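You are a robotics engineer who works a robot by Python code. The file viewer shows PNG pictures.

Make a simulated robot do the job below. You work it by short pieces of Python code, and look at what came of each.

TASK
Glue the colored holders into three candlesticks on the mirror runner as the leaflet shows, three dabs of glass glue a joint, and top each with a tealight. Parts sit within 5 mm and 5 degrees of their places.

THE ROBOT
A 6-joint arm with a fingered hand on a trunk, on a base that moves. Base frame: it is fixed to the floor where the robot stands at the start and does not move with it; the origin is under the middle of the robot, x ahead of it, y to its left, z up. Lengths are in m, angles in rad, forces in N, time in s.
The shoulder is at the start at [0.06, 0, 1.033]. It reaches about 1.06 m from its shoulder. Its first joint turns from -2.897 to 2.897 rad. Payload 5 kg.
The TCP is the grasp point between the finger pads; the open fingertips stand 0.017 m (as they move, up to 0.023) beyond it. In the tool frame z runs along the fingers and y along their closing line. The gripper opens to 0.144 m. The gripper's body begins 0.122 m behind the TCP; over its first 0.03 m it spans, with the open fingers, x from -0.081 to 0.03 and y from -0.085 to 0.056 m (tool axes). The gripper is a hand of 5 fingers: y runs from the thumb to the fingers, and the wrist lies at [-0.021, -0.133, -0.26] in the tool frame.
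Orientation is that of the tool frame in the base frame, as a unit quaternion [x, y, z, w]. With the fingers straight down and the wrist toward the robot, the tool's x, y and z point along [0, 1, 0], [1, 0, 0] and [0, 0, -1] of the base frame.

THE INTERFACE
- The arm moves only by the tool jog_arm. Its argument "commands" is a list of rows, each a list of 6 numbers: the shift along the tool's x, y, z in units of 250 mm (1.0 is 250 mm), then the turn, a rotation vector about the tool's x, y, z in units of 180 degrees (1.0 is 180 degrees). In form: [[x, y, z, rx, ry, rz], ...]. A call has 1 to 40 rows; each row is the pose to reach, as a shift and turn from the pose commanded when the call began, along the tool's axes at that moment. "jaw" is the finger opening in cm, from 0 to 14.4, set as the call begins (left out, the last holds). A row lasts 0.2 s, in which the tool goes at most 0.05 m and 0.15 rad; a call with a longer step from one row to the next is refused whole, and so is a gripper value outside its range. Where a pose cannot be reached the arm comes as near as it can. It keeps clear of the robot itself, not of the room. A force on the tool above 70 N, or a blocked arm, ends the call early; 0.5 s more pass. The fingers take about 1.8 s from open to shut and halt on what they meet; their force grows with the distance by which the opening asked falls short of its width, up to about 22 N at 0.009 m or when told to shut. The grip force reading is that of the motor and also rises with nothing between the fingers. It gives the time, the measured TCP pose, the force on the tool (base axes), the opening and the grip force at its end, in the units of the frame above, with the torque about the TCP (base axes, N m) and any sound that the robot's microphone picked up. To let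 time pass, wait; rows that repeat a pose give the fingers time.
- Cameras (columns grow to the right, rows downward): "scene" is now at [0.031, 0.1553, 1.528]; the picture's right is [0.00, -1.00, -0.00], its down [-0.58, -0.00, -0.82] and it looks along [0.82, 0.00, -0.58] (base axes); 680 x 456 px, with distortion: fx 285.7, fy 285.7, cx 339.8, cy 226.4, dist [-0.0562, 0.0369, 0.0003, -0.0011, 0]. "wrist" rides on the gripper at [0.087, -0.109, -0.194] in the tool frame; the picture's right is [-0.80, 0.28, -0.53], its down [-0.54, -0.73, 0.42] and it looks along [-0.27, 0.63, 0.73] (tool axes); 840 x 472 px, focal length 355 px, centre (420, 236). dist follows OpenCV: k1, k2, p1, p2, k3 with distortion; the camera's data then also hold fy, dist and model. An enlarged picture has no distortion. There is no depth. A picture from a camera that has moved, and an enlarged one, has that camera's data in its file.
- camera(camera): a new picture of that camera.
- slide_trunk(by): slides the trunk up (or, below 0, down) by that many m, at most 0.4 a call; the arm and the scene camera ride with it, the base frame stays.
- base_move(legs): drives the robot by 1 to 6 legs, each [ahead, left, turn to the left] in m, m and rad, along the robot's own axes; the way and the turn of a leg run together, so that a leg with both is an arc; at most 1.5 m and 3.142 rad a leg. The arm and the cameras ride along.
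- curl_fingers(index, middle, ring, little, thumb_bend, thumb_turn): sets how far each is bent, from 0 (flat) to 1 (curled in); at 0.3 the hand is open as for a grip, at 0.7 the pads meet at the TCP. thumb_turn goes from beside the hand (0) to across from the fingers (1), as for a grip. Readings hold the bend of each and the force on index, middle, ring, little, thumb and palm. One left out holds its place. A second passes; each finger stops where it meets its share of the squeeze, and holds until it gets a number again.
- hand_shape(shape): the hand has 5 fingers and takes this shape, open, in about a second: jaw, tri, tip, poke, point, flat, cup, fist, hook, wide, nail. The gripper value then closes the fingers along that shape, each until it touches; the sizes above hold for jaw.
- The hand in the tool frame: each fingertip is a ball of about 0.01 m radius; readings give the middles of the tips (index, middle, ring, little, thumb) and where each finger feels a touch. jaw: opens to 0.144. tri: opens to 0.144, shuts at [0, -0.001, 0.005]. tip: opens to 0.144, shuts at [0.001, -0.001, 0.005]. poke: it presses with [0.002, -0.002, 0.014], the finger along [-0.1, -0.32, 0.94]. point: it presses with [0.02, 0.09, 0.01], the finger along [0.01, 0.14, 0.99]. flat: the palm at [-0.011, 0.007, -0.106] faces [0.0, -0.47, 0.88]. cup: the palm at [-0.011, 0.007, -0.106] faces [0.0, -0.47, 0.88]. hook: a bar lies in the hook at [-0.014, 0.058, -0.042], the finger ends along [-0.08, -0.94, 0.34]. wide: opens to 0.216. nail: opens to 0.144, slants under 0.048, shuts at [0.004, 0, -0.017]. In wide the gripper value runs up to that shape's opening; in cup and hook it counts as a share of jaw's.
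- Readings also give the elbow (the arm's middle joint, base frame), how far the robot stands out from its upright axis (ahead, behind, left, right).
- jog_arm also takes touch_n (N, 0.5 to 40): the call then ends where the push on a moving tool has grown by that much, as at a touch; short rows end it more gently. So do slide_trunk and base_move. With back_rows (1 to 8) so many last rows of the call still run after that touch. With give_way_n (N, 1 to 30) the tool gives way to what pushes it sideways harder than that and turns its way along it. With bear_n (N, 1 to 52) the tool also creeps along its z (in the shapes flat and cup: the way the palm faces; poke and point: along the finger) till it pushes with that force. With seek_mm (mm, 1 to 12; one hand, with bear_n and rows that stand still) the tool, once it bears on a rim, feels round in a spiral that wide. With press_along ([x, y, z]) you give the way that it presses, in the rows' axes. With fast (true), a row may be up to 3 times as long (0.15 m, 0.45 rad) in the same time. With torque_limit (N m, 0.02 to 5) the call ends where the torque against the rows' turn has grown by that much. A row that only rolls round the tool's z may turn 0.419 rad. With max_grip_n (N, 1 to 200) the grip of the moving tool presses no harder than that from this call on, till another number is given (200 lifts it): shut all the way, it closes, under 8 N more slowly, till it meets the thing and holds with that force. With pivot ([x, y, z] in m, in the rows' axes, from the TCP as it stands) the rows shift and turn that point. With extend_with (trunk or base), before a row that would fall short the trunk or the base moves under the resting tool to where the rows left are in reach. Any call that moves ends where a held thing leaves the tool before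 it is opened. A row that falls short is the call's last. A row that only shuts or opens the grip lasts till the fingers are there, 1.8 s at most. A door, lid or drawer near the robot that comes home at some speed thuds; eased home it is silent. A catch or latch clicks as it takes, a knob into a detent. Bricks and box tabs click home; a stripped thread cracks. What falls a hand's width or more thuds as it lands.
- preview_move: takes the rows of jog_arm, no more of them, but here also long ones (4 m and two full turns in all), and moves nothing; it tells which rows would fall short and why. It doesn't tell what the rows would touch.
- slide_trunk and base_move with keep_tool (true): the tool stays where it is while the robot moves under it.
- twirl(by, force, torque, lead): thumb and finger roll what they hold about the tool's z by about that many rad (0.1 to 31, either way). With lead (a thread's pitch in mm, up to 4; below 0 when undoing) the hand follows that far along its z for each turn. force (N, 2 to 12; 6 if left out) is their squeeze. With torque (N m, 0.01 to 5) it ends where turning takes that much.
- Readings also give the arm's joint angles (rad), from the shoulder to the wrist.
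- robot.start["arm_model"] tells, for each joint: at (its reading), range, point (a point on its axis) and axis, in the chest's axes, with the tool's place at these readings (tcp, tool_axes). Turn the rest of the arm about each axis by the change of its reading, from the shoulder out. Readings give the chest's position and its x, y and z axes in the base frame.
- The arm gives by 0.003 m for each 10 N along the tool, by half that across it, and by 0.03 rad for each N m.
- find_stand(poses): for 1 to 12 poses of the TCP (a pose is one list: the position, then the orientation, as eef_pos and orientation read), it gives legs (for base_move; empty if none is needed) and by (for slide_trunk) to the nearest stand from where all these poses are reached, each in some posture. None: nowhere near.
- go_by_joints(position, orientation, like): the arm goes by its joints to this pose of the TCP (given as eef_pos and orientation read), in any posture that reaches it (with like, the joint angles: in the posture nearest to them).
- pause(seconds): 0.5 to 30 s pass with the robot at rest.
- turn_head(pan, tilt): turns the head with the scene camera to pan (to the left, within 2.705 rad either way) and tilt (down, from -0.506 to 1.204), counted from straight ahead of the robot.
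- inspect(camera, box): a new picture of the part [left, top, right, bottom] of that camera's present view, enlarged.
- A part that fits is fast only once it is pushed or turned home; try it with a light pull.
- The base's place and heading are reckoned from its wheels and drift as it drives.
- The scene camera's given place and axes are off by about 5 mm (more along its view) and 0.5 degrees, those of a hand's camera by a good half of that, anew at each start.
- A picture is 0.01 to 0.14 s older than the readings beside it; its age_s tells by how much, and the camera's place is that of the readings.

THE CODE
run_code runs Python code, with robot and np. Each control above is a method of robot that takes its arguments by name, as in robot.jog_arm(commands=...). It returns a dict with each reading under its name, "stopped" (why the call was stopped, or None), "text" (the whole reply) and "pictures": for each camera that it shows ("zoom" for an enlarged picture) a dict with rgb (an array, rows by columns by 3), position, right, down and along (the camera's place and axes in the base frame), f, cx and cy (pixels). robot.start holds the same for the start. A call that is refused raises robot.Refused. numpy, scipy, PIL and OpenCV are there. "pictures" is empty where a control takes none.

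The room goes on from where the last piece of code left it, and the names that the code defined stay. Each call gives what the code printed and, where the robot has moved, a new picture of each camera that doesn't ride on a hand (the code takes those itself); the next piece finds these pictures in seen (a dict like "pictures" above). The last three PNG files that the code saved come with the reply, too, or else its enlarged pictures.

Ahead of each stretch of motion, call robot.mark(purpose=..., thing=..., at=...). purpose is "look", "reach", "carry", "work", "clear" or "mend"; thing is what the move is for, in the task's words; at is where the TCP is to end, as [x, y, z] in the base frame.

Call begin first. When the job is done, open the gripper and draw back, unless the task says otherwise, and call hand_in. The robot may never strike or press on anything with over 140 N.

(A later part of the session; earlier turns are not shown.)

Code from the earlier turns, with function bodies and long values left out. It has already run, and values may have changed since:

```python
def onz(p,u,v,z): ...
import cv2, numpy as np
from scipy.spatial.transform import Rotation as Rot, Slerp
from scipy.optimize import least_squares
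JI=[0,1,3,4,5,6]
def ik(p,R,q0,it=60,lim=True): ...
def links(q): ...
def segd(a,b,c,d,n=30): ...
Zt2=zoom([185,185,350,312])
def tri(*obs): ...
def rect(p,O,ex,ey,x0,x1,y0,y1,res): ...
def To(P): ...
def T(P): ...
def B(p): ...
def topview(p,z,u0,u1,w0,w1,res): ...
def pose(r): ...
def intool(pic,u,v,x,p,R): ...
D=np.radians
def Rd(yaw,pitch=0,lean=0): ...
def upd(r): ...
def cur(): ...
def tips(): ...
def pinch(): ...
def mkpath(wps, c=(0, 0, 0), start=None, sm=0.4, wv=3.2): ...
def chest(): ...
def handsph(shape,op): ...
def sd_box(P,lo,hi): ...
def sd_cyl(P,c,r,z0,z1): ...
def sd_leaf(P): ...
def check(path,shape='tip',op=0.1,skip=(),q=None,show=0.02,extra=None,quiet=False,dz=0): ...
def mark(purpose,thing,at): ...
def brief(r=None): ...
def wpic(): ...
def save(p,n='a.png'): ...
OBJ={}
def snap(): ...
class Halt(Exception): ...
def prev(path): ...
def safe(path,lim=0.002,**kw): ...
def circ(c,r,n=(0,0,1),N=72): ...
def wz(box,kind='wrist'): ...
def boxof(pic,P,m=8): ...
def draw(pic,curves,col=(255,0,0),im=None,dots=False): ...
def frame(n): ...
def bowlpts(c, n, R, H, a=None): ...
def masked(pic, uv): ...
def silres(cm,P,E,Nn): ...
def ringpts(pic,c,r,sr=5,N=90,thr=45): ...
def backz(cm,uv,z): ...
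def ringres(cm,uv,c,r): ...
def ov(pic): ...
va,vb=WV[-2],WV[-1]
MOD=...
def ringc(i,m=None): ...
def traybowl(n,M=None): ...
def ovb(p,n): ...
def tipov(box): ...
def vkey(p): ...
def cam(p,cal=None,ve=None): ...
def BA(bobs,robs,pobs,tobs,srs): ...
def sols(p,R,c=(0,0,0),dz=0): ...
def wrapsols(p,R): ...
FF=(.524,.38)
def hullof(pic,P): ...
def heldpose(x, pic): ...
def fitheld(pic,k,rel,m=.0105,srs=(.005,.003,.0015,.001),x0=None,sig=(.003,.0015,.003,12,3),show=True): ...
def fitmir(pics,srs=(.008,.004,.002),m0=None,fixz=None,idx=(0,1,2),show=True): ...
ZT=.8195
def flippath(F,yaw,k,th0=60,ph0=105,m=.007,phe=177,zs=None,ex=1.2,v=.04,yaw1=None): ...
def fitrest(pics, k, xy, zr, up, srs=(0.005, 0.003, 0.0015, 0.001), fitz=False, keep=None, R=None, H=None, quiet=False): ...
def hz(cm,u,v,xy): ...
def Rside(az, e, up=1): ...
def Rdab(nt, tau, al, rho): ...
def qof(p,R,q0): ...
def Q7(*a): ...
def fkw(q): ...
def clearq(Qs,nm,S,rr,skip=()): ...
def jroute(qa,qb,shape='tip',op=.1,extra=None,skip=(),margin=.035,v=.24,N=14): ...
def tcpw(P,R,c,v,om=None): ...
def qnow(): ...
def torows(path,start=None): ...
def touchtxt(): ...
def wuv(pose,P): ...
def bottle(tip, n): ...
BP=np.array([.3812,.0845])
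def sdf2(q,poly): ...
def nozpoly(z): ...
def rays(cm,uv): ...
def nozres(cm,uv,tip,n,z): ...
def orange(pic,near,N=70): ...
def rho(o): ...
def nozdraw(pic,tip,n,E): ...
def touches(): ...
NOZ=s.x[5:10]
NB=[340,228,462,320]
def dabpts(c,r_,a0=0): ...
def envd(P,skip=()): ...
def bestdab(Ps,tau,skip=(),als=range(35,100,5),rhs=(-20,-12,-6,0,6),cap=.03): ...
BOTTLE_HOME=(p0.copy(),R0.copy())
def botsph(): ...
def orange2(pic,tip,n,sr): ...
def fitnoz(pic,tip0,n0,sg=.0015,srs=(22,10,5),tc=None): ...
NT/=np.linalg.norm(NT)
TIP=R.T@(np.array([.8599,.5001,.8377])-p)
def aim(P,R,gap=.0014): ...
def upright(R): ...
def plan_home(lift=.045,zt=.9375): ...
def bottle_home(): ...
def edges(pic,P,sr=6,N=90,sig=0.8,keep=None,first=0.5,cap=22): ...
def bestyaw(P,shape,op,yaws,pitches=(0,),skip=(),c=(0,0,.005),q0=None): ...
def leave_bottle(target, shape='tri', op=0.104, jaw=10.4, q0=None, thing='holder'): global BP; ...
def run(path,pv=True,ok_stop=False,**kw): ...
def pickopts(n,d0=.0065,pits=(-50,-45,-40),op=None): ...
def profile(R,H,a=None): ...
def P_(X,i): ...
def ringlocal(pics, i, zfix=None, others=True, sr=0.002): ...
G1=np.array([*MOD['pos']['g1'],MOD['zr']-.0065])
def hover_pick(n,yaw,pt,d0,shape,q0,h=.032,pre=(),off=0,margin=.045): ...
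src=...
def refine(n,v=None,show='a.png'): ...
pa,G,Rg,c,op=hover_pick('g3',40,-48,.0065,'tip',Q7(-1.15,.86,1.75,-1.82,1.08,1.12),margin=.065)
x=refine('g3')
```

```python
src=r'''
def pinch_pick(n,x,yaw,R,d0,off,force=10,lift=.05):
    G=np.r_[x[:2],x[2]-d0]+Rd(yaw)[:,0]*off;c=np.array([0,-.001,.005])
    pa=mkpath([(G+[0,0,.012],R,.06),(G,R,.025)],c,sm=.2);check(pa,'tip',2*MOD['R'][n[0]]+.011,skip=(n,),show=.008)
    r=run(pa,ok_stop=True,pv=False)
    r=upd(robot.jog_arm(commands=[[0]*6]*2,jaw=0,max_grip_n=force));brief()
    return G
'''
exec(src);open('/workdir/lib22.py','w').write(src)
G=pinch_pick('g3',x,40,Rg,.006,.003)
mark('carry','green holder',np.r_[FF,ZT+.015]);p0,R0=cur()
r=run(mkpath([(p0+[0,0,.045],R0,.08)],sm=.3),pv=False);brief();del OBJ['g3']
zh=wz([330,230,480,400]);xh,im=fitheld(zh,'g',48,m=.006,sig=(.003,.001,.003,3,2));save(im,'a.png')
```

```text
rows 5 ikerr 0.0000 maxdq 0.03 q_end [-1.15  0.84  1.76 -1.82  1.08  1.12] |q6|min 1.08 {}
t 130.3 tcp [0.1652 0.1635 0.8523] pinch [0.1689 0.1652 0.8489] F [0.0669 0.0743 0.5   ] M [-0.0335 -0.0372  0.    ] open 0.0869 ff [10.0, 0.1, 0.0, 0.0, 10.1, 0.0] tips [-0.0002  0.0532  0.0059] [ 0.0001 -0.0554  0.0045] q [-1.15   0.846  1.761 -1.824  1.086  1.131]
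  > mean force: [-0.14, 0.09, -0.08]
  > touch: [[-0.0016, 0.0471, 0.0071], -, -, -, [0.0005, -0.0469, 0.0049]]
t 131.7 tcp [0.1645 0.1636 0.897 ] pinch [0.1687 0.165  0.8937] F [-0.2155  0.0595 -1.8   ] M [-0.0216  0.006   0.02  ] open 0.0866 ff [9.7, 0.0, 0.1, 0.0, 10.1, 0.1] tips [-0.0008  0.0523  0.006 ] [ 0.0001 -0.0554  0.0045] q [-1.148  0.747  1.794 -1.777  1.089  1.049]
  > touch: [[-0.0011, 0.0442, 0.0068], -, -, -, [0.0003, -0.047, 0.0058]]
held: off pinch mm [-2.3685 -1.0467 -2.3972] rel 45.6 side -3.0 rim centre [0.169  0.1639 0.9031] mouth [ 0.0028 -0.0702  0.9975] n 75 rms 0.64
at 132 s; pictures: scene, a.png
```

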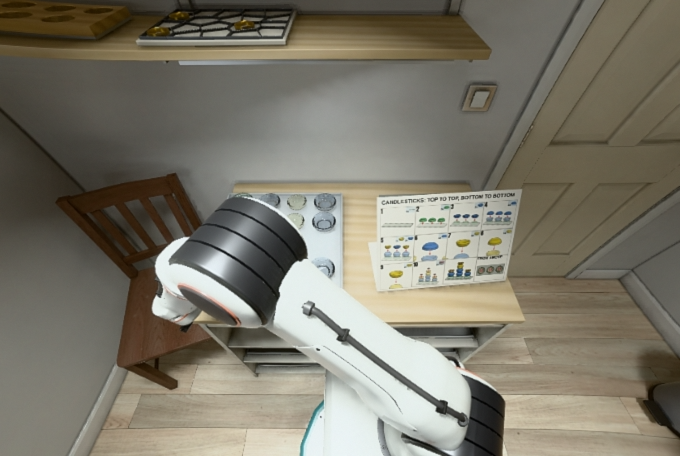

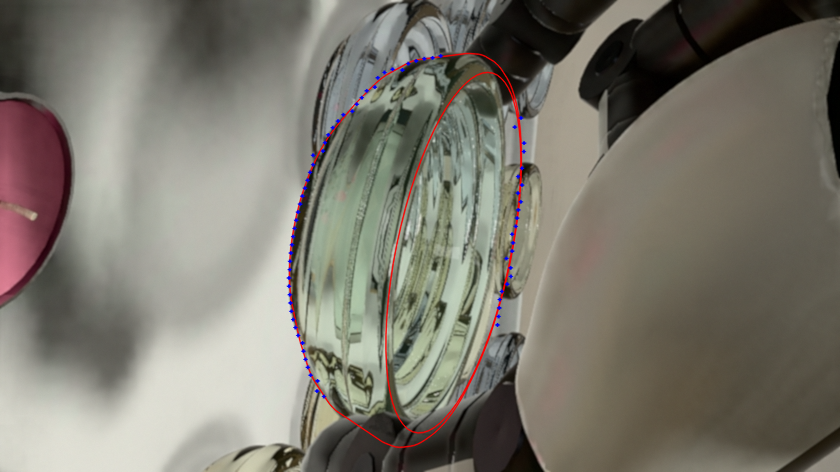

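```python
src=r'''
def bowlsph(k,rel,c=(0,0,.005),m=.005):
    a=D(rel);n=np.array([-np.sin(a),0,-np.cos(a)]);e1=np.array([np.cos(a),0,-np.sin(a)]);R_=MOD['R'][k]
    return [np.r_[np.array(c)+n*(m-.013)+(R_-.013)*(np.cos(t)*e1+np.sin(t)*np.array([0,1,0])),.016] for t in np.arange(8)*np.pi/4]
def rollpath(F,yaw,rho,m,ph0,th0,zs,phe=166,the=38,v=.04,lead=.014,ex=1.12):
    # the pinch's way while the holder rolls over the rim point on the wood; F is where the holder's middle ends
    a=.004;d=-Rd(yaw)[:,0];ph=np.linspace(ph0,phe,11);P=D(ph)
    h=a+rho*np.sin(P)-m*np.cos(P);s=a*P-(rho*np.cos(P)+m*np.sin(P));s=(s-s[-1])*ex
    th=np.interp(ph,[ph0,122,140,phe],[th0,th0-1,(th0+the)/2,the])
    w=[(np.r_[F[0],F[1],zs+hh]+d*ss,Rd(yaw,t),v,.5) for hh,ss,t in zip(h,s,th)]
    return [(np.r_[(w[0][0]-d*lead)[:2],zs+a+np.hypot(rho,m)+.0015],w[0][1],v,.5)]+w
def to_flip(k,rho,rel=48,th0=57,F=(.519,.378),yaw=-140,ph0=104):
    c=pinch();fw=rollpath(F,yaw,rho,.001,ph0,th0,ZT-.001);p0,R0=cur()
    h1=tcpw(fw[0][0]+[0,0,.035],Rd(yaw,th0-6),c,.2);h2=tcpw(fw[0][0]+[0,0,.005],fw[0][1],c,.08)
    qb=qof(h1[0],h1[1],Q7(-.45,1.3,.9,-1.6,2,2.8));ex=bowlsph(k,rel)
    pa=mkpath(jroute(qnow(),qb,'tip',.09,extra=ex,margin=.045)+[h2]);o=safe(pa,shape='tip',op=.09,show=.02);print('q7max',o['Q'][:,6].max().round(2))
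    check(pa[:-3],'tip',.09,extra=ex,show=.025)
    return pa,fw
'''
exec(src);open('/workdir/lib23.py','w').write(src)
pa,fw=to_flip('g',.046);print(fw[0][0],fw[-1][0])
r=run(pa);brief()
zh=wz([330,230,480,400]);ims=[]
for rel in (32,42):
    xh,im=fitheld(zh,'g',rel,m=.005,sig=(.003,.001,.003,6,2));ims.append(im[:,230:630])
save(np.hstack([zh['rgb'][:,230:630]]+ims),'a.png')
```

```text
rows 28 ikerr 0.0000 maxdq 0.10 q_end [-0.44  1.33  0.89 -1.59  2.01  2.88] |q6|min 1.12 {}
q7max 2.88
rows 25 ikerr 0.0000 maxdq 0.10 q_end [-0.43  1.23  0.95 -1.53  1.98  2.79] |q6|min 1.12 {'b6': (0.0246, 'held', 0)}
[0.5628 0.4148 0.87  ] [0.519  0.378  0.8346]
  after row 24 of 28 off mm [-1.2  0.5  4.8] rad 0.011 t 137.0
t 138.2 tcp [0.5604 0.4116 0.8748] pinch [0.5626 0.4153 0.8719] F [ 0.2677  0.2972 -2.8   ] M [ 0.0141  0.0007 -0.01  ] open 0.0872 ff [9.0, 0.1, 0.0, 0.1, 9.4, 0.0] tips [-0.0008  0.0523  0.006 ] [ 0.0005 -0.0551  0.004 ] q [-0.438  1.326  0.894 -1.583  1.991  2.899]
  > touch: [[-0.0012, 0.0451, 0.0065], -, -, -, [-0.0007, -0.0478, 0.0051]]
held: off pinch mm [-2.3618 -1.0821  0.1254] rel 45.4 side 0.6 rim centre [0.5573 0.4122 0.8689] mouth [-0.7428 -0.6358 -0.2097] n 76 rms 0.53
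held: off pinch mm [-2.3561 -1.1554  0.0258] rel 45.5 side 0.6 rim centre [0.5572 0.4122 0.8689] mouth [-0.7427 -0.6354 -0.2115] n 77 rms 0.50
at 138 s; pictures: scene, a.png
```

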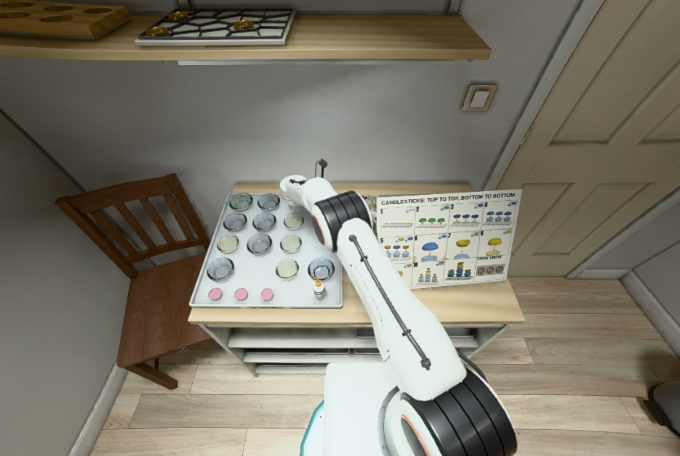

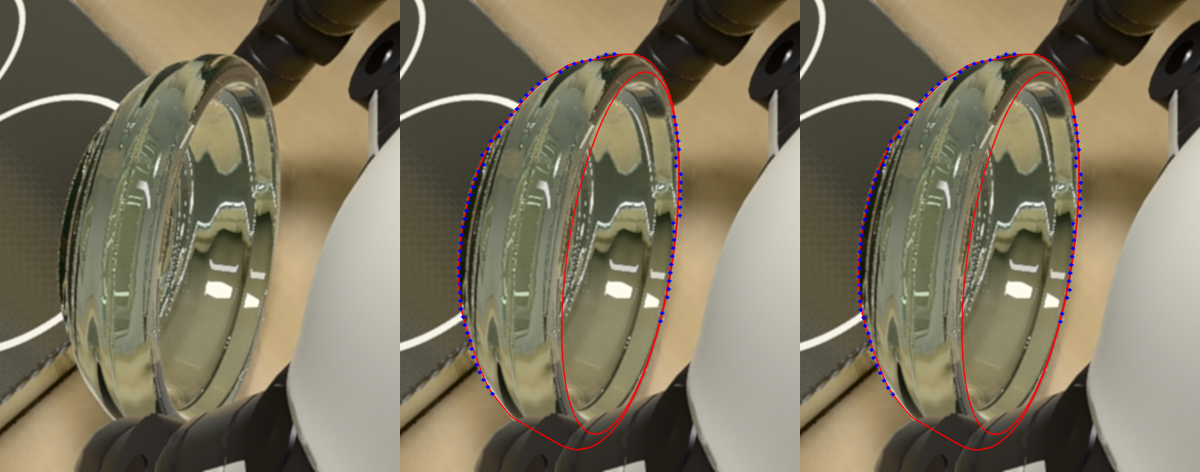

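```python
c=pinch();fw=rollpath((.519,.378),-140,.044,.0025,102,57,ZT-.001,lead=.008);print([w[0].round(4).tolist() for w in fw])
mark('work','green holder',fw[-1][0])
pa=mkpath(fw[:7],c,sm=.2);safe(pa,op=.09,show=.02)
r=run(pa,touch_n=10,ok_stop=True);brief()
zh=wz([330,230,480,400]);ims=[]
for rel in (72,82):
    xh,im=fitheld(zh,'g',rel,m=.0065,sig=(.003,.001,.003,6,2));ims.append(im[:,230:630])
save(np.hstack([zh['rgb'][:,230:630]]+ims),'a.png')
```

```text
[[0.5593, 0.4118, 0.8681], [0.5532, 0.4067, 0.8661], [0.5487, 0.4029, 0.865], [0.5443, 0.3992, 0.8635], [0.5401, 0.3957, 0.8614], [0.5361, 0.3923, 0.8589], [0.5323, 0.3892, 0.8559], [0.5289, 0.3863, 0.8525], [0.5258, 0.3837, 0.8487], [0.5231, 0.3815, 0.8446], [0.5209, 0.3796, 0.8402], [0.519, 0.378, 0.8356]]
rows 7 ikerr 0.0000 maxdq 0.05 q_end [-0.47  1.29  0.95 -1.47  1.97  2.87] |q6|min 1.97 {'table': (0.0199, 'lPIP', 4), 'trayrim': (0.0084, 'lDIP', 6)}
t 140.4 tcp [0.5294 0.3859 0.8605] pinch [0.5317 0.3896 0.8571] F [-0.0969 -0.8548  1.3   ] M [ 0.0438 -0.026   0.01  ] open 0.087 ff [9.0, 0.0, 0.0, 0.1, 9.5, 0.1] tips [-0.0008  0.0523  0.006 ] [ 0.0008 -0.055   0.0047] q [-0.475  1.3    0.927 -1.478  1.99   2.861]
  > touch: [[-0.0001, 0.0455, 0.0064], -, -, -, [0.0001, -0.0468, 0.0051]]
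held: off pinch mm [ 0.6152 -1.0323 -2.4373] rel 73.1 side -4.2 rim centre [0.5258 0.386  0.8555] mouth [-0.6837 -0.473  -0.5557] n 68 rms 0.65
held: off pinch mm [-2.0124 -0.5023  2.6191] rel 79.9 side -0.8 rim centre [0.5282 0.3873 0.8497] mouth [-0.5917 -0.4753 -0.6511] n 79 rms 0.42
at 140 s; pictures: scene, a.png
```

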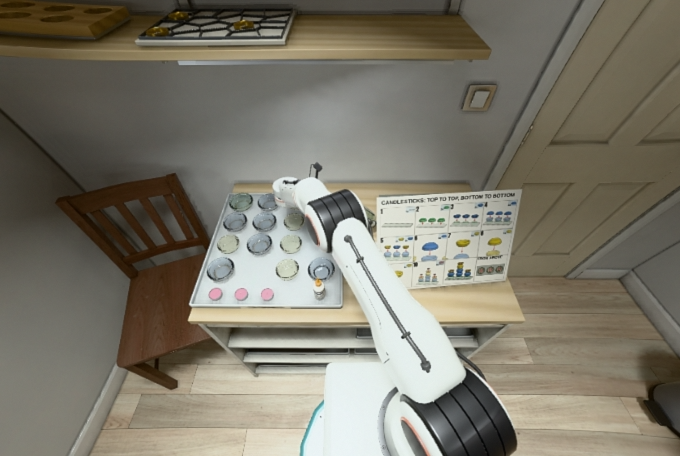

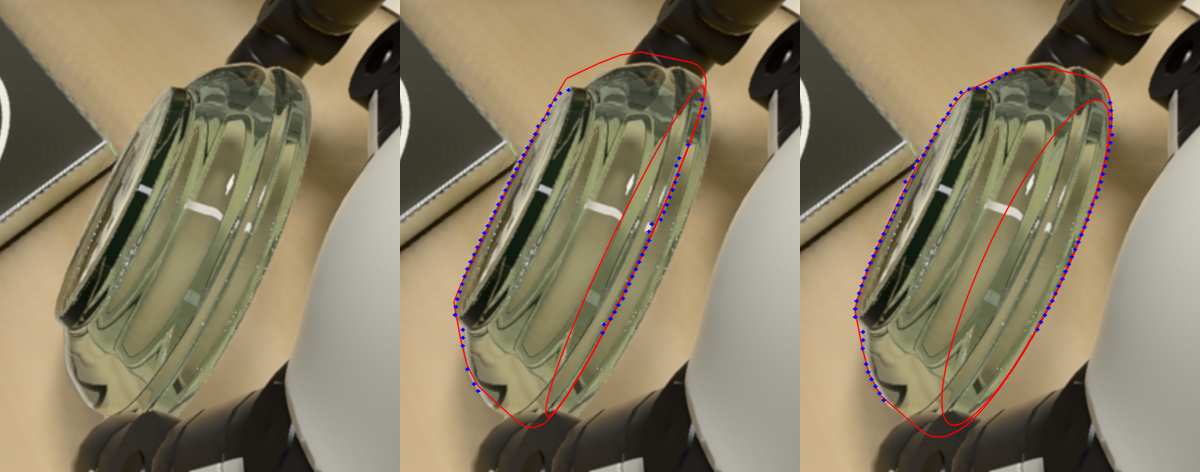

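```python
fw=rollpath((.519,.378),-140,.0445,.004,102,57,ZT-.0005,lead=.008,phe=170)
pa=mkpath(fw[7:],c,sm=.2);safe(pa,op=.09,show=.02,lim=0)
r=run(pa,touch_n=8,ok_stop=True);brief()
zh=wz([330,230,480,400]);ims=[]
for rel in (124,133):
    xh,im=fitheld(zh,'g',rel,m=.008,sig=(.003,.001,.003,6,2));ims.append(im[:,200:650])
save(np.hstack([zh['rgb'][:,200:650]]+ims),'a.png')
```

```text
rows 5 ikerr 0.0000 maxdq 0.05 q_end [-0.44  1.26  0.95 -1.29  1.91  2.74] |q6|min 1.91 {'table': (0.0037, 'itip', 4), 'trayrim': (0.0021, 'lDIP', 4)}
t 142.1 tcp [0.5179 0.3756 0.8373] pinch [0.5196 0.3782 0.8329] F [-0.5575 -0.1708 -1.2   ] M [ 0.0163 -0.0416 -0.03  ] open 0.0838 ff [7.5, 0.0, 0.0, 0.0, 7.3, 0.0] tips [-0.0006  0.0511  0.006 ] [-0.0001 -0.0528  0.0046] q [-0.443  1.251  0.96  -1.283  1.894  2.749]
  > touch: [[0.0008, 0.0452, 0.0067], -, -, -, [0.001, -0.0458, 0.0057]]
held: off pinch mm [ 3.6573 -1.0071  2.1313] rel 130.0 side -0.8 rim centre [0.5209 0.3806 0.8257] mouth [-0.1704 -0.1195 -0.9781] n 54 rms 0.51
held: off pinch mm [ 3.3302 -1.1855  1.7993] rel 131.6 side -0.7 rim centre [0.5206 0.3806 0.8257] mouth [-0.15   -0.1028 -0.9833] n 54 rms 0.49
at 142 s; pictures: scene, a.png
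```

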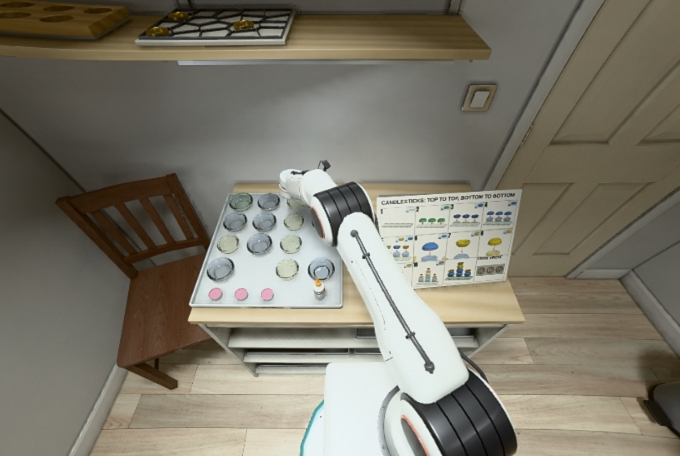

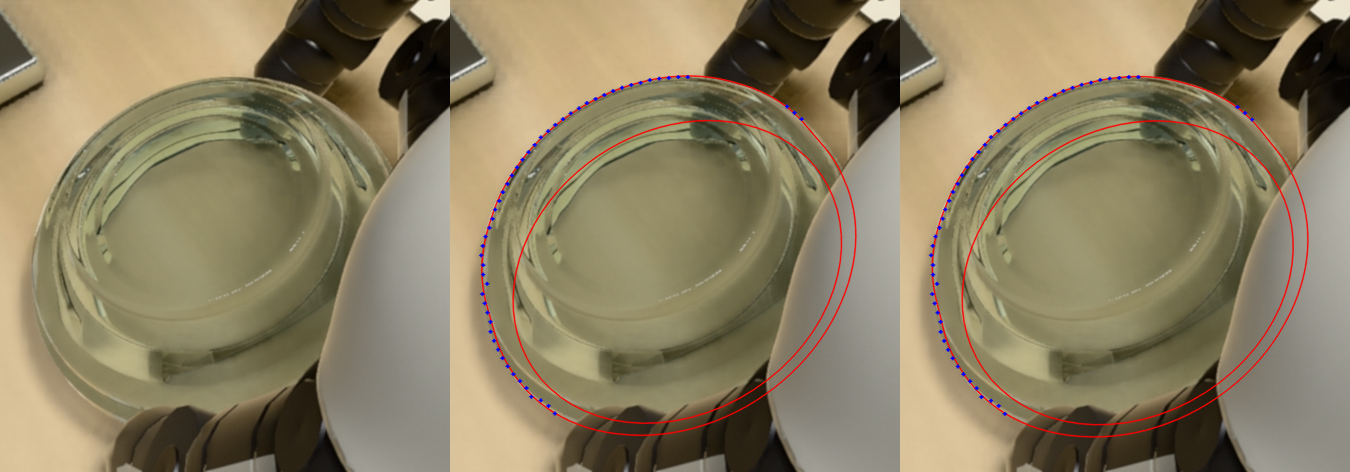

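```python
src=r'''
def split(wps,start=None):
    # cut a long turn in two at its middle
    R0=(start or cur())[1];Rs=[R0]+[w[1] for w in wps];a=np.cumsum([Rot.from_matrix(b_@a_.T).magnitude() for a_,b_ in zip(Rs,Rs[1:])])
    if max(Rot.from_matrix(R@R0.T).magnitude() for R in Rs)<2.9 and a[-1]<3.6: return [wps]
    k=int(np.argmin(np.abs(a-a[-1]/2)))+1;return [wps[:k],wps[k:]]
def runw(wps,shape,op,mid=None,lim=.001,extra=None,skip=(),**kw):
    parts=split(wps);ps=[];st=None
    for w in parts: ps.append(mkpath(w,start=st));st=ps[-1][-1]
    full=sum(ps,[]);safe(full[1:],shape=shape,op=op,lim=lim,extra=extra,skip=skip);t=prev(full)
    if 'every row' not in t: raise Halt(t)
    if mid and len(parts)==1: mid()
    for i,w in enumerate(parts):
        if i and mid: mid()
        r=run(mkpath(w),pv=False,**(kw if (i==len(parts)-1 if mid else i==0) else {}))
    return r
Rb=Rside(10,21,1);cb=np.array([0,-.002,.005])
def to_bottle(pre,reshape,op0=.1):
    Gb=np.r_[BP,.8665];w=tcpw(Gb-Rb[:,2]*.06+[0,0,.014],Rb,cb,.2)
    qa=qof(pre[-1][0],pre[-1][1],qnow());qb=qof(w[0],w[1],Q7(-1.4,.86,2.09,-1.36,1.68,-2.45))
    mark('reach','glass glue bottle',Gb)
    return runw(list(pre)+jroute(qa,qb,'tri',op0,margin=.055),'tip' if reshape else 'tri',.07 if not reshape else op0,mid=(lambda:upd(robot.hand_shape(shape='tri'))) if reshape else None,jaw=6.5)
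def find_bottle():
    global BP
    v=snap();z=wz(boxof(v,np.r_[circ([*BP,.893],.018),circ([*BP,.942],.012)],6));cm=cam(z);x=np.r_[BP,.9373];n=np.array([0,0,1.])
    for sr in (30,12,5):
        E=orange2(z,x,n,sr)
        x=least_squares(lambda y:np.r_[rho(nozres(cm,E,y,n,NOZ)/(.00002*sr+.00003))*.6,(y-np.r_[BP,.9373])/[.004,.004,.001]],x,x_scale=.001,max_nfev=12).x
    print('bottle',x,'shift mm',((x[:2]-BP)*1000).round(1),len(E));return x,nozdraw(z,x,n,E)
def scene_rest(k,xy,zr,up=False,show=None):
    sv=robot.camera(camera='scene')['pictures']['scene'];sv['kind']='scene'
    z=wz(boxof(sv,bowlpts(np.r_[xy[:2],zr],[0,0,1 if up else -1],MOD['R'][k],MOD['H'][k]),9),'scene');x,im=fitrest([z],k,xy[:2],zr,up,srs=(.008,.004,.002))
    if show: save(im[0],show)
    return x
'''
exec(src);open('/workdir/lib24.py','w').write(src)
p0,R0=cur();mark('clear','green holder',p0+[-.01,0,.06])
r=upd(robot.jog_arm(commands=[[0]*6]*3,jaw=10.4));brief()
OBJ['gp']=[.518,.378,.046,ZT,ZT+.03]
r=to_bottle([(p0+[0,0,.05],Rd(-138,34),.1)],True);brief()
xb,im=find_bottle();save(im,'a.png');GP=scene_rest('g',[.518,.378],ZT,show='b.png')
```

```text
t 143.7 tcp [0.518  0.3756 0.837 ] pinch [0.52   0.3789 0.8326] F [ 0.156  -0.2751  0.    ] M [-0.006  -0.0216  0.03  ] open 0.1064 ff [0.0, 0.0, 0.1, 0.1, 0.0, 0.0] tips [0.     0.0611 0.0063] [ 0.0004 -0.0634  0.0052] q [-0.443  1.253  0.958 -1.283  1.894  2.749]
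  > mean force: [-0.26, 0.03, -0.11]
rows 56 ikerr 0.0000 maxdq 0.16 q_end [-1.4   0.86  2.09 -1.36  1.68 -2.45] |q6|min 1.56 {'gp': (0.0026, 'ttip', 0)}
  after row 27 of 30 off mm [ 1.7 -1.1  0.7] rad 0.007 t 149.6
  after row 24 of 27 off mm [ 2.7 -1.4  1.2] rad 0.007 t 156.8
t 158.4 tcp [0.3704 0.0243 0.9034] pinch [0.3705 0.0309 0.9072] F [-0.156   0.2751  0.3   ] M [ 0.0297 -0.0268 -0.01  ] open 0.0653 ff [0.0, 0.1, 0.1, 0.1, 0.0, 0.1] tips [0.0115 0.0422 0.0062] [ 0.0002 -0.0445  0.0033] q [-1.388  0.86   2.086 -1.365  1.682 -2.461]
bottle [0.3833 0.0856 0.9382] shift mm [2.9 2.1] 80
rest [0.5251 0.3806 0.8195] n [119] rms 0.66
at 158 s; pictures: scene, a.png, b.png
```

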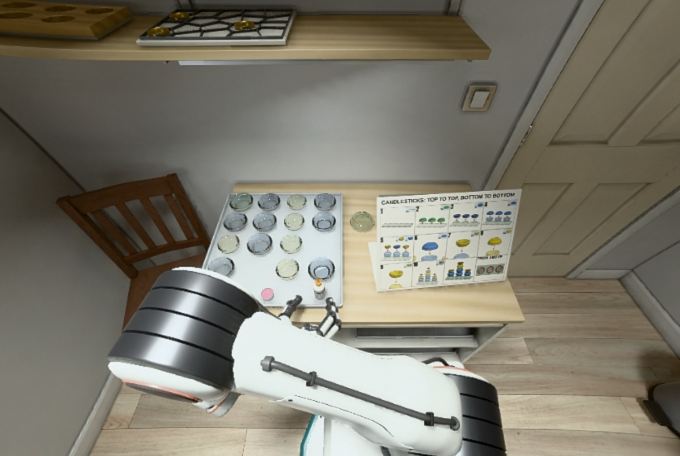

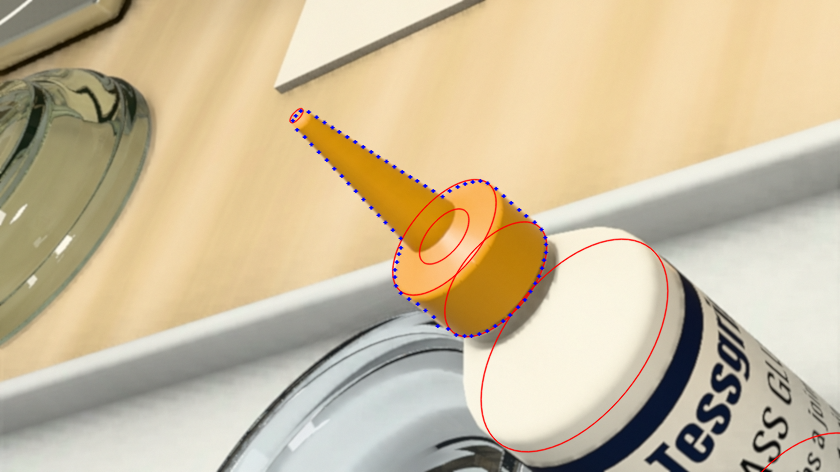

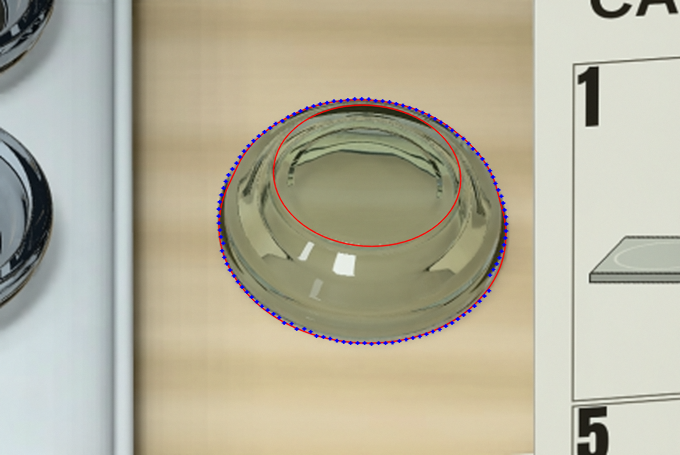

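```python
src=r'''
def sd_bowl(P,o):
    R_,H_=o[2],o[4]-o[3];h=[(R_-.002,0),(R_,.003),(R_,.006),(R_*.94,H_*.52),(R_*.79,H_*.83),(R_*.65,H_)];poly=np.array(h+[(-a,b_) for a,b_ in h[::-1]])
    z=P[:,2]-o[3] if o[5]<0 else o[4]-P[:,2]
    return sdf2(np.c_[np.linalg.norm(P[:,:2]-np.array(o[:2]),axis=1),z],poly)
_envd1=envd
def envd(P,skip=()):
    E=_envd1(P,skip)
    for k,o in OBJ.items():
        if len(o)>5 and k in E and E[k].min()<.06: E[k]=sd_bowl(P,o)
    return E
def botsph(): return [np.r_[TIP-NT*s,r_] for s,r_ in ((.018,.0035),(.03,.009),(.038,.009),(.056,.016),(.07,.017),(.085,.017),(.098,.018))]
def dabscan(Ps,taus=(50,55),als=range(45,116,5),rhs=(-24,-18,-12,-6,0,6),own=(),top=3):
    nm,S,rr=handsph('tri',.03);ex=np.array(botsph());S=np.r_[S,ex[1:,:3]];rr=np.r_[rr,ex[1:,3]];out=[];C,Rc=chest()
    for tau in taus:
      for al in als:
        for rh in rhs:
            R=Rdab(NT,tau,al,rh);Qs=[];ok=True
            for P in Ps:
                q,e=ik(Rc.T@(P-R@TIP-C),Rc.T@R,Q7(.1,1.1,1.1,-1.5,.9,0),it=25);Qs.append(q)
                if e>1e-3 or q[3]<.45 or q[5]<.35: ok=False;break
            if ok: out.append((round(float(clearq(Qs,nm,S,rr,('glue','mirror')+tuple(own)).min()),4),tau,al,rh))
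    return sorted(out,reverse=True)[:top]
def grip_bottle(xb):
    global TIP,NT,BOTTLE_HOME,BP
    Gb=np.r_[xb[:2],xb[2]-.0705]
    pa=mkpath([(Gb-Rb[:,2]*.02+[0,0,.002],Rb,.08),(Gb,Rb,.05)],cb,sm=.3);safe(pa,shape='tri',op=.066,skip=('glue',))
    run(pa,pv=False);r=upd(robot.jog_arm(commands=[[0]*6],jaw=0,max_grip_n=4));brief()
    p,R=cur();BOTTLE_HOME=(p,R);t0=R.T@(xb-p);n0=R.T@np.array([0,0,1.]);tc=touches();t0[1]=(np.mean([t[1] for t in tc[:-1]])+tc[-1][1])/2
    TIP,NT,im=fitnoz(wz(NB),t0,n0,sg=.001);OBJ.pop('glue',None);return im
'''
exec(src);open('/workdir/lib25.py','w').write(src)
NB=[330,222,462,320];BP=np.array([.3812,.0845])
OBJ['s2']=[.880,.465,.046,.833,.863,-1];OBJ['gp']=[*GP[:2],.046,ZT,ZT+.03,-1]
save(grip_bottle(xb),'a.png')
for a0 in (60,40,80):
    Ps=dabpts(ringc(1),.042,a0);print(a0,dabscan(Ps),[dabscan([P],top=1) for P in Ps])
```

```text
rows 7 ikerr 0.0000 maxdq 0.03 q_end [-1.25  0.96  2.04 -1.49  1.62 -2.41] |q6|min 1.62 {'table': (0.0068, 'lPIP', 6), 'trayrim': (0.0117, 'mtip', 6)}
t 162.2 tcp [0.3847 0.0813 0.8698] pinch [0.3839 0.0884 0.8742] F [ 0.0669  0.0743 -0.3   ] M [0.0067 0.0074 0.    ] open 0.0277 ff [1.8, 2.2, 0.0, 0.0, 4.1, 0.0] tips [0.0126 0.0234 0.0058] [ 0.0006 -0.0275  0.0038] q [-1.25   0.956  2.039 -1.487  1.62  -2.409]
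  > mean force: [-0.07, 0.16, 0.24]
  > touch: [[0.0122, 0.0151, 0.0027], [-0.0124, 0.0154, 0.0064], -, -, [0.0003, -0.0172, 0.0038]]
nozzle tip [ 0.0648 -0.0015 -0.0213] e 21.9 side -0.3 n 80 rms 0.29 world [0.3839 0.0848 0.9379]
60 [(0.0029, 50, 100, -18), (0.0027, 50, 105, -18), (0.0024, 50, 110, -24)] [[(0.0219, 50, 60, 0)], [(0.0241, 50, 100, -12)], [(0.0116, 50, 115, -24)]]
40 [(0.0085, 50, 60, 6), (0.0083, 55, 55, 6), (0.0077, 50, 65, 6)] [[(0.0177, 55, 45, 6)], [(0.0241, 50, 95, -12)], [(0.0193, 50, 115, -18)]]
80 [(0.0028, 50, 110, -24), (0.0028, 50, 105, -24), (0.0007, 50, 105, -18)] [[(0.0241, 50, 70, -6)], [(0.0241, 50, 105, -12)], [(0.0037, 50, 115, -24)]]
at 162 s; pictures: scene, a.png
```

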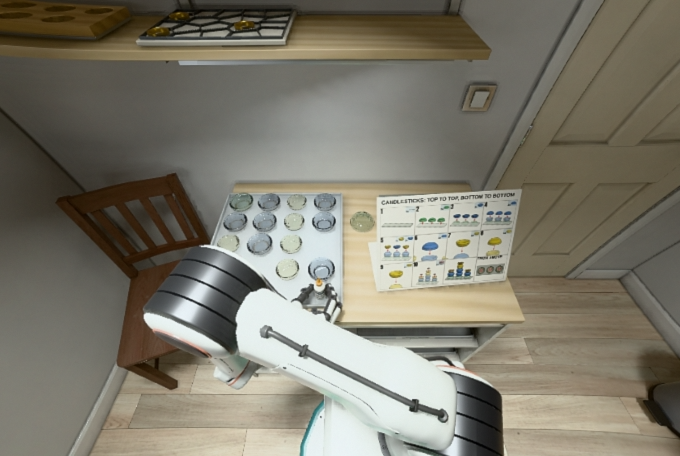

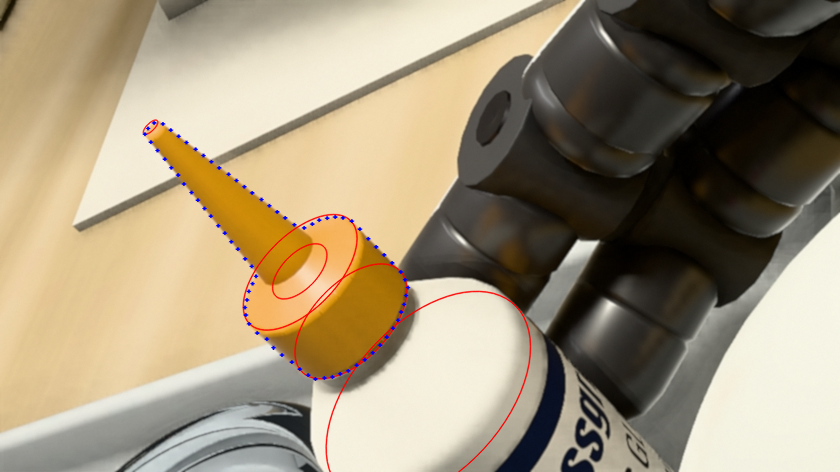

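```python
for a0 in (20,30,40,50,60):
    Ps=dabpts(ringc(1),.042,a0);print(a0,dabscan(Ps,taus=(35,40,45),als=range(50,121,10),rhs=(-24,-16,-8,0,8)))
```

```text
20 [(-0.0008, 45, 70, 8), (-0.0022, 45, 70, 0), (-0.0029, 45, 60, 8)]
30 [(0.0032, 45, 70, 8), (-0.0002, 45, 80, 0), (-0.0027, 45, 90, -8)]
40 [(0.0042, 45, 80, 0), (0.0017, 45, 70, 8), (0.0014, 45, 90, -8)]
50 [(0.0031, 45, 90, -8), (0.0018, 45, 80, 0), (0.0004, 45, 100, -16)]
60 [(-0.0003, 45, 90, -8), (-0.0018, 45, 80, 0), (-0.0018, 45, 70, 0)]
at 162 s; pictures: none, as the robot has not moved
```

```python
src=r'''
def aim(P,R,off=.004,gap=.0006):
    n=R@NT;h=np.r_[n[:2],0];return np.array(P)-h/np.linalg.norm(h)*off+[0,0,gap]
def bottle_to(P,R,h=.02,margin=.04):
    p0,R0=cur();up1=(p0+[0,-.005,.06],R0,.14)
    h1=tcpw(aim(P,R)+[0,0,h+.04],R,TIP,.2);h2=tcpw(aim(P,R)+[0,0,h],R,TIP,.08)
    qa=qof(up1[0],up1[1],qnow());qb=qof(h1[0],h1[1],Q7(.1,1.1,1.1,-1.5,.9,0))
    mark('carry','glass glue bottle',h2[0])
    return runw([up1]+jroute(qa,qb,'tri',.03,extra=botsph(),margin=margin)+[h2],'tri',.03,extra=botsph())
DABS=[]
def dab(P,R,first=False,lift=.009,off=.004,gap=.0006,own=(),look=True):
    p0,R0=cur();tp=p0+R0@TIP;A=aim(P,R,off,gap)
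    w=[] if first else [(np.r_[tp[:2],max(tp[2],A[2])+lift],R0,.05),(A+[0,0,lift],R,.09,.6)]
    pa=mkpath(w+[(A+[0,0,.003],R,.04),(A,R,.015)],TIP,sm=.2);safe(pa,shape='tri',op=.03,extra=botsph()[1:],skip=('mirror',)+tuple(own),quiet=True)
    run(pa,pv=not first,**({} if first else dict(jaw=0,max_grip_n=4)))
    p,R_=cur();e=A-(p+R_@TIP)
    if np.linalg.norm(e)>.0016: run([(p+e,R_)],pv=False);p,R_=cur()
    r=upd(robot.jog_arm(commands=[[0]*6]*2,jaw=0,max_grip_n=10));p,R_=cur();DABS.append(r['time'])
    print('dab t',r['time'],'tip off mm',((p+R_@TIP-A)*1000).round(1),'F',r['mean force'] if 'mean force' in r else '',r['finger forces'])
    uv=wuv((p,R_),p+R_@TIP)[0];return wz([uv[0]-42,uv[1]-32,uv[0]+42,uv[1]+26])
'''
exec(src);open('/workdir/lib26.py','w').write(src)
DPL=[(45,50,60,0),(165,50,88,-9),(285,50,110,-18)]
def dabplan(C,r_,L): return [(C+r_*np.array([np.cos(D(a)),np.sin(D(a)),0]),Rdab(NT,t,al,rh)) for a,t,al,rh in L]
for P,R in dabplan(ringc(1),.042,DPL): check([(aim(P,R)-R@TIP,R)],'tri',.03,extra=botsph()[1:],skip=('mirror',),q=Q7(.1,1.1,1.1,-1.5,.9,0),show=.03)
P,R=dabplan(ringc(1),.042,DPL)[0]
r=bottle_to(P,R);brief();v=snap()
TIP,NT,im=fitnoz(wz(NB),TIP,NT,sg=.001);zr_=wz(boxof(v,circ(ringc(1),.052),6));C2=ringlocal([v,zr_],1)
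save(im,'a.png');save(draw(v,[circ(C2,.0489)]+[p for p,_ in dabplan(C2,.042,DPL)]),'b.png')
```

```text
rows 1 ikerr 0.0000 maxdq 0.26 q_end [ 0.06  1.14  1.15 -1.76  0.74  0.23] |q6|min 0.74 {'table': (0.0247, 'held', 0), 'wall': (0.0266, 'lPIP', 0), 'leaflet': (0.0241, 'forearm', 0), 's2': (0.0133, 'held', 0)}
rows 1 ikerr 0.0000 maxdq 0.29 q_end [-0.07  1.22  0.99 -1.63  1.19  0.22] |q6|min 1.19 {'table': (0.0247, 'held', 0), 'leaflet': (0.0267, 'forearm', 0)}
rows 1 ikerr 0.0000 maxdq 0.46 q_end [-0.02  1.16  1.13 -1.69  1.36  0.44] |q6|min 1.36 {'table': (0.0247, 'held', 0), 'leaflet': (0.0189, 'forearm', 0), 's2': (0.0131, 'itip', 0)}
rows 39 ikerr 0.0000 maxdq 0.13 q_end [ 0.06  1.1   1.17 -1.74  0.74  0.19] |q6|min 0.74 {}
  after row 20 of 20 off mm [ 2.9 -3.1 -2.9] rad 0.006 t 172.0
t 172.0 tcp [0.8473 0.5178 0.8973] pinch [0.8501 0.5127 0.8899] F [-0.1338 -0.1486 -1.5   ] M [ 0.    0.   -0.01] open 0.0257 ff [2.2, 3.1, 0.1, 0.1, 5.3, 0.0] tips [0.0132 0.0213 0.0059] [ 0.0015 -0.0263  0.0049] q [ 0.059  1.084  1.196 -1.752  0.744  0.216]
  > touch: [[0.0115, 0.0149, 0.003], [-0.0117, 0.0144, 0.0061], -, -, [0.0009, -0.0177, 0.0044]]
nozzle tip [ 0.0637  0.0005 -0.0228] e 23.4 side 1.2 n 79 rms 0.43 world [0.8038 0.4923 0.8521]
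ring 1 [0.7704 0.461  0.834 ] shift mm [ 1.  -0.5  0.7] n [(1, 83), (2, 49), (1, 85), (2, 19)]
at 172 s; pictures: scene, a.png, b.png
```

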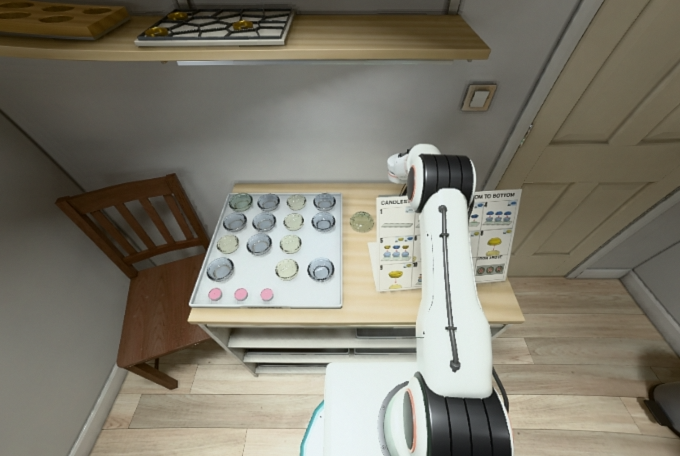

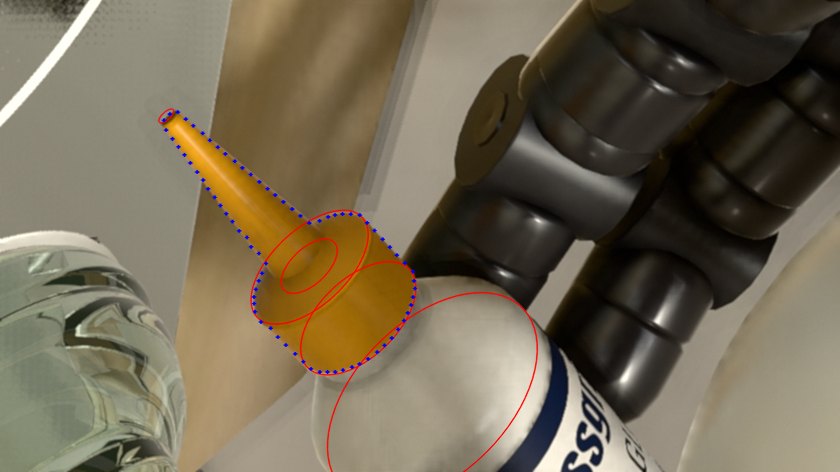

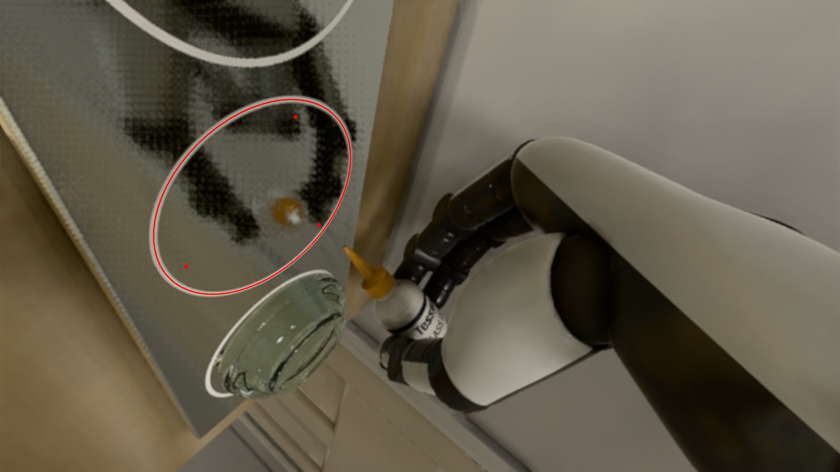

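```python
zg=wz([195,255,360,415]);c3=ringlocal([v,zg],2);x,im=fitrest([zg],'g',[.880,.465],c3[2],False,srs=(.002,.001));print('green on right ring, off mm',(x-c3)*1000);save(im[0],'b.png')
PL=dabplan(C2,.042,DPL);mark('work','glass glue on the mirror runner',PL[0][0]-PL[0][1]@TIP)
z=dab(*PL[0],first=True);save(draw(z,[circ(C2,.042),PL[0][0]]),'a.png')
```

```text
ring 2 [0.882  0.4644 0.8341] shift mm [ 0.9 -0.8  0.8] n [(1, 80), (2, 49), (1, 26), (2, 49)]
rest [0.8773 0.4646 0.834 ] n [88] rms 0.76
green on right ring, off mm [-4.6293  0.2469 -0.0837]
dab t 174.0 tip off mm [ 0.4 -0.4  0.6] F [-0.1, 0.39, -0.74] [4.8, 5.6, 0.1, 0.1, 10.8, 0.1]
at 174 s; pictures: scene, b.png, a.png
```

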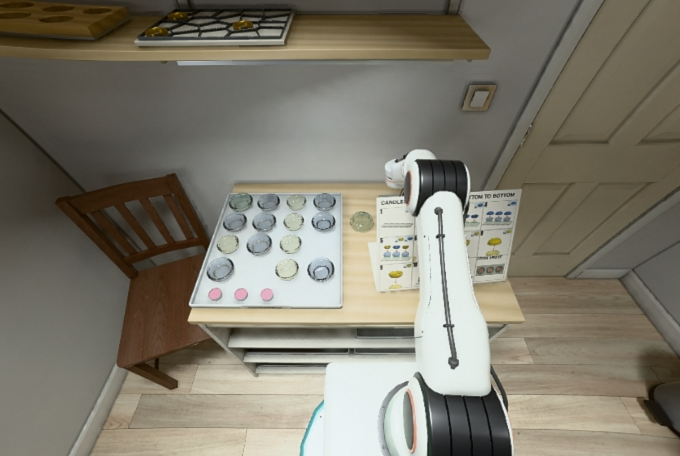

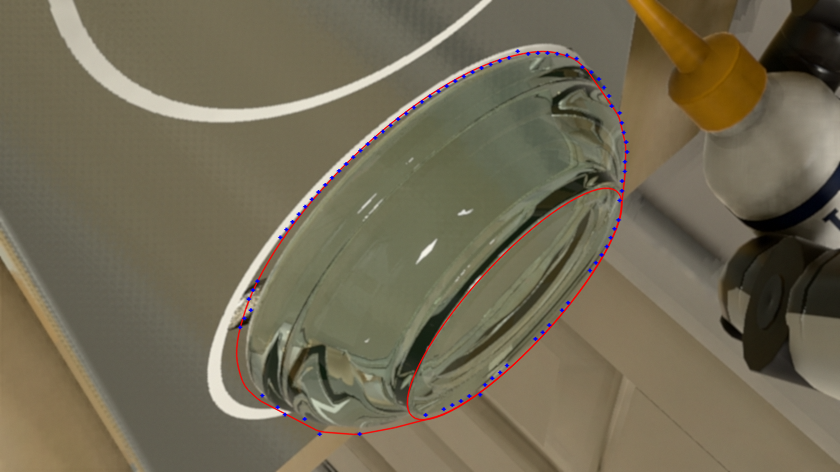

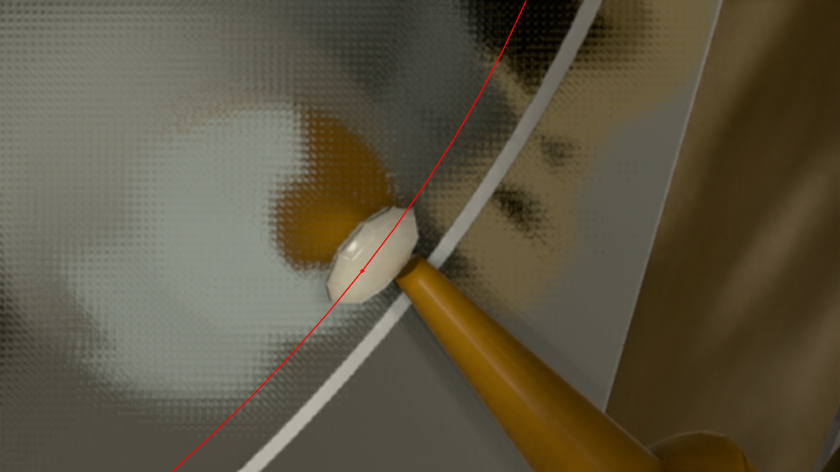

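```python
z2=dab(*PL[1]);z3=dab(*PL[2])
save(np.vstack([draw(z2,[circ(C2,.042),PL[1][0]])[100:380],draw(z3,[circ(C2,.042),PL[2][0]])[100:380]]),'a.png');v=snap();save(v,'b.png')
```

```text
dab t 177.2 tip off mm [-0.4  0.2 -0.2] F [-0.08, 0.09, -0.03] [4.9, 5.8, 0.0, 0.0, 10.6, 0.0]
dab t 180.3 tip off mm [-0.  -0.5  0.4] F [0.12, 0.08, -0.56] [4.6, 5.4, 0.1, 0.0, 9.9, 0.1]
at 180 s; pictures: scene, a.png, b.png
```

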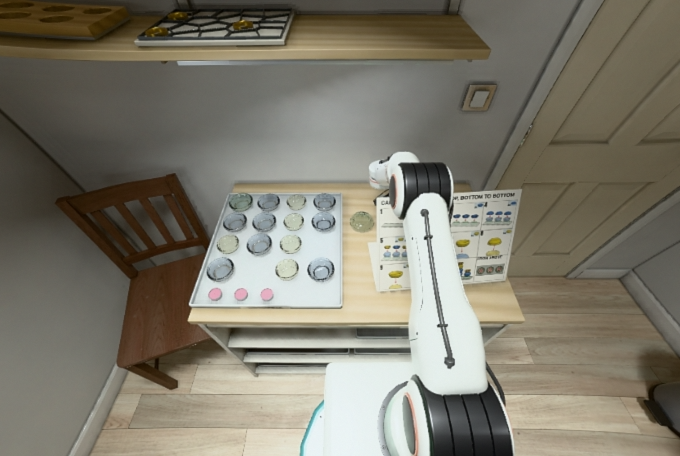

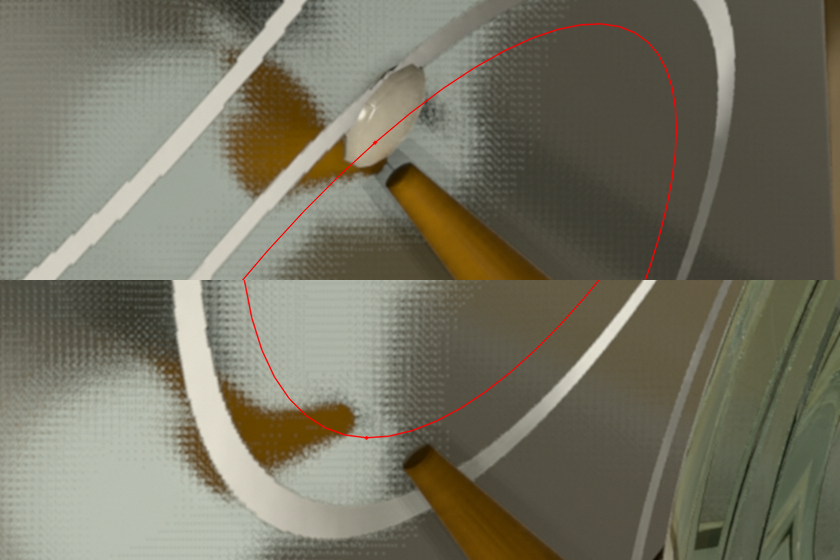

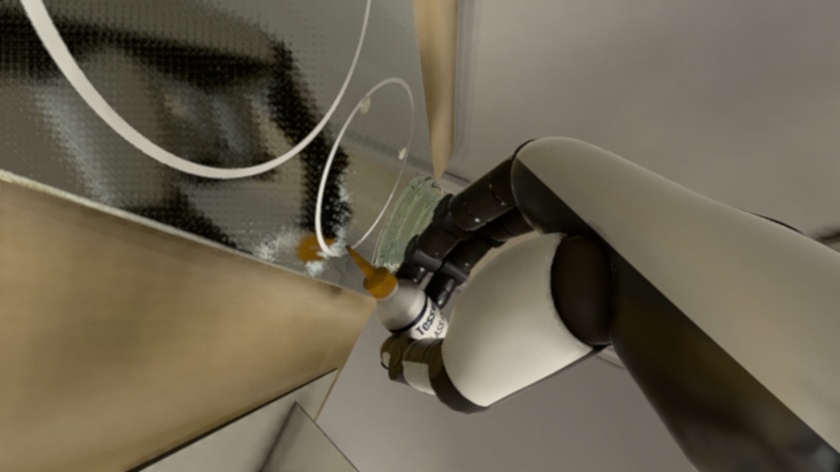

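```python
p,R=cur();r=run([(p+[-.0008,.0004,-.0015],R)]*2,pv=False);brief()
p,R=cur();uv=wuv((p,R),p+R@TIP)[0];z3=wz([uv[0]-42,uv[1]-32,uv[0]+42,uv[1]+26]);save(draw(z3,[circ(C2,.042),PL[2][0]]),'a.png')
```

```text
t 180.8 tcp [0.8318 0.4048 0.8785] pinch [0.8317 0.4012 0.8709] F [-0.8026  0.4537 -0.6   ] M [-0.0141 -0.0007  0.01  ] open 0.0258 ff [4.4, 5.5, 0.1, 0.0, 9.9, 0.0] tips [0.012  0.0222 0.0054] [ 0.001  -0.0263  0.0044] q [-0.024  1.162  1.131 -1.689  1.361  0.394]
  > touch: [[0.0115, 0.0143, 0.0044], [-0.0108, 0.0137, 0.0055], -, -, [-0.0007, -0.0183, 0.0036]]
at 181 s; pictures: scene, a.png
```

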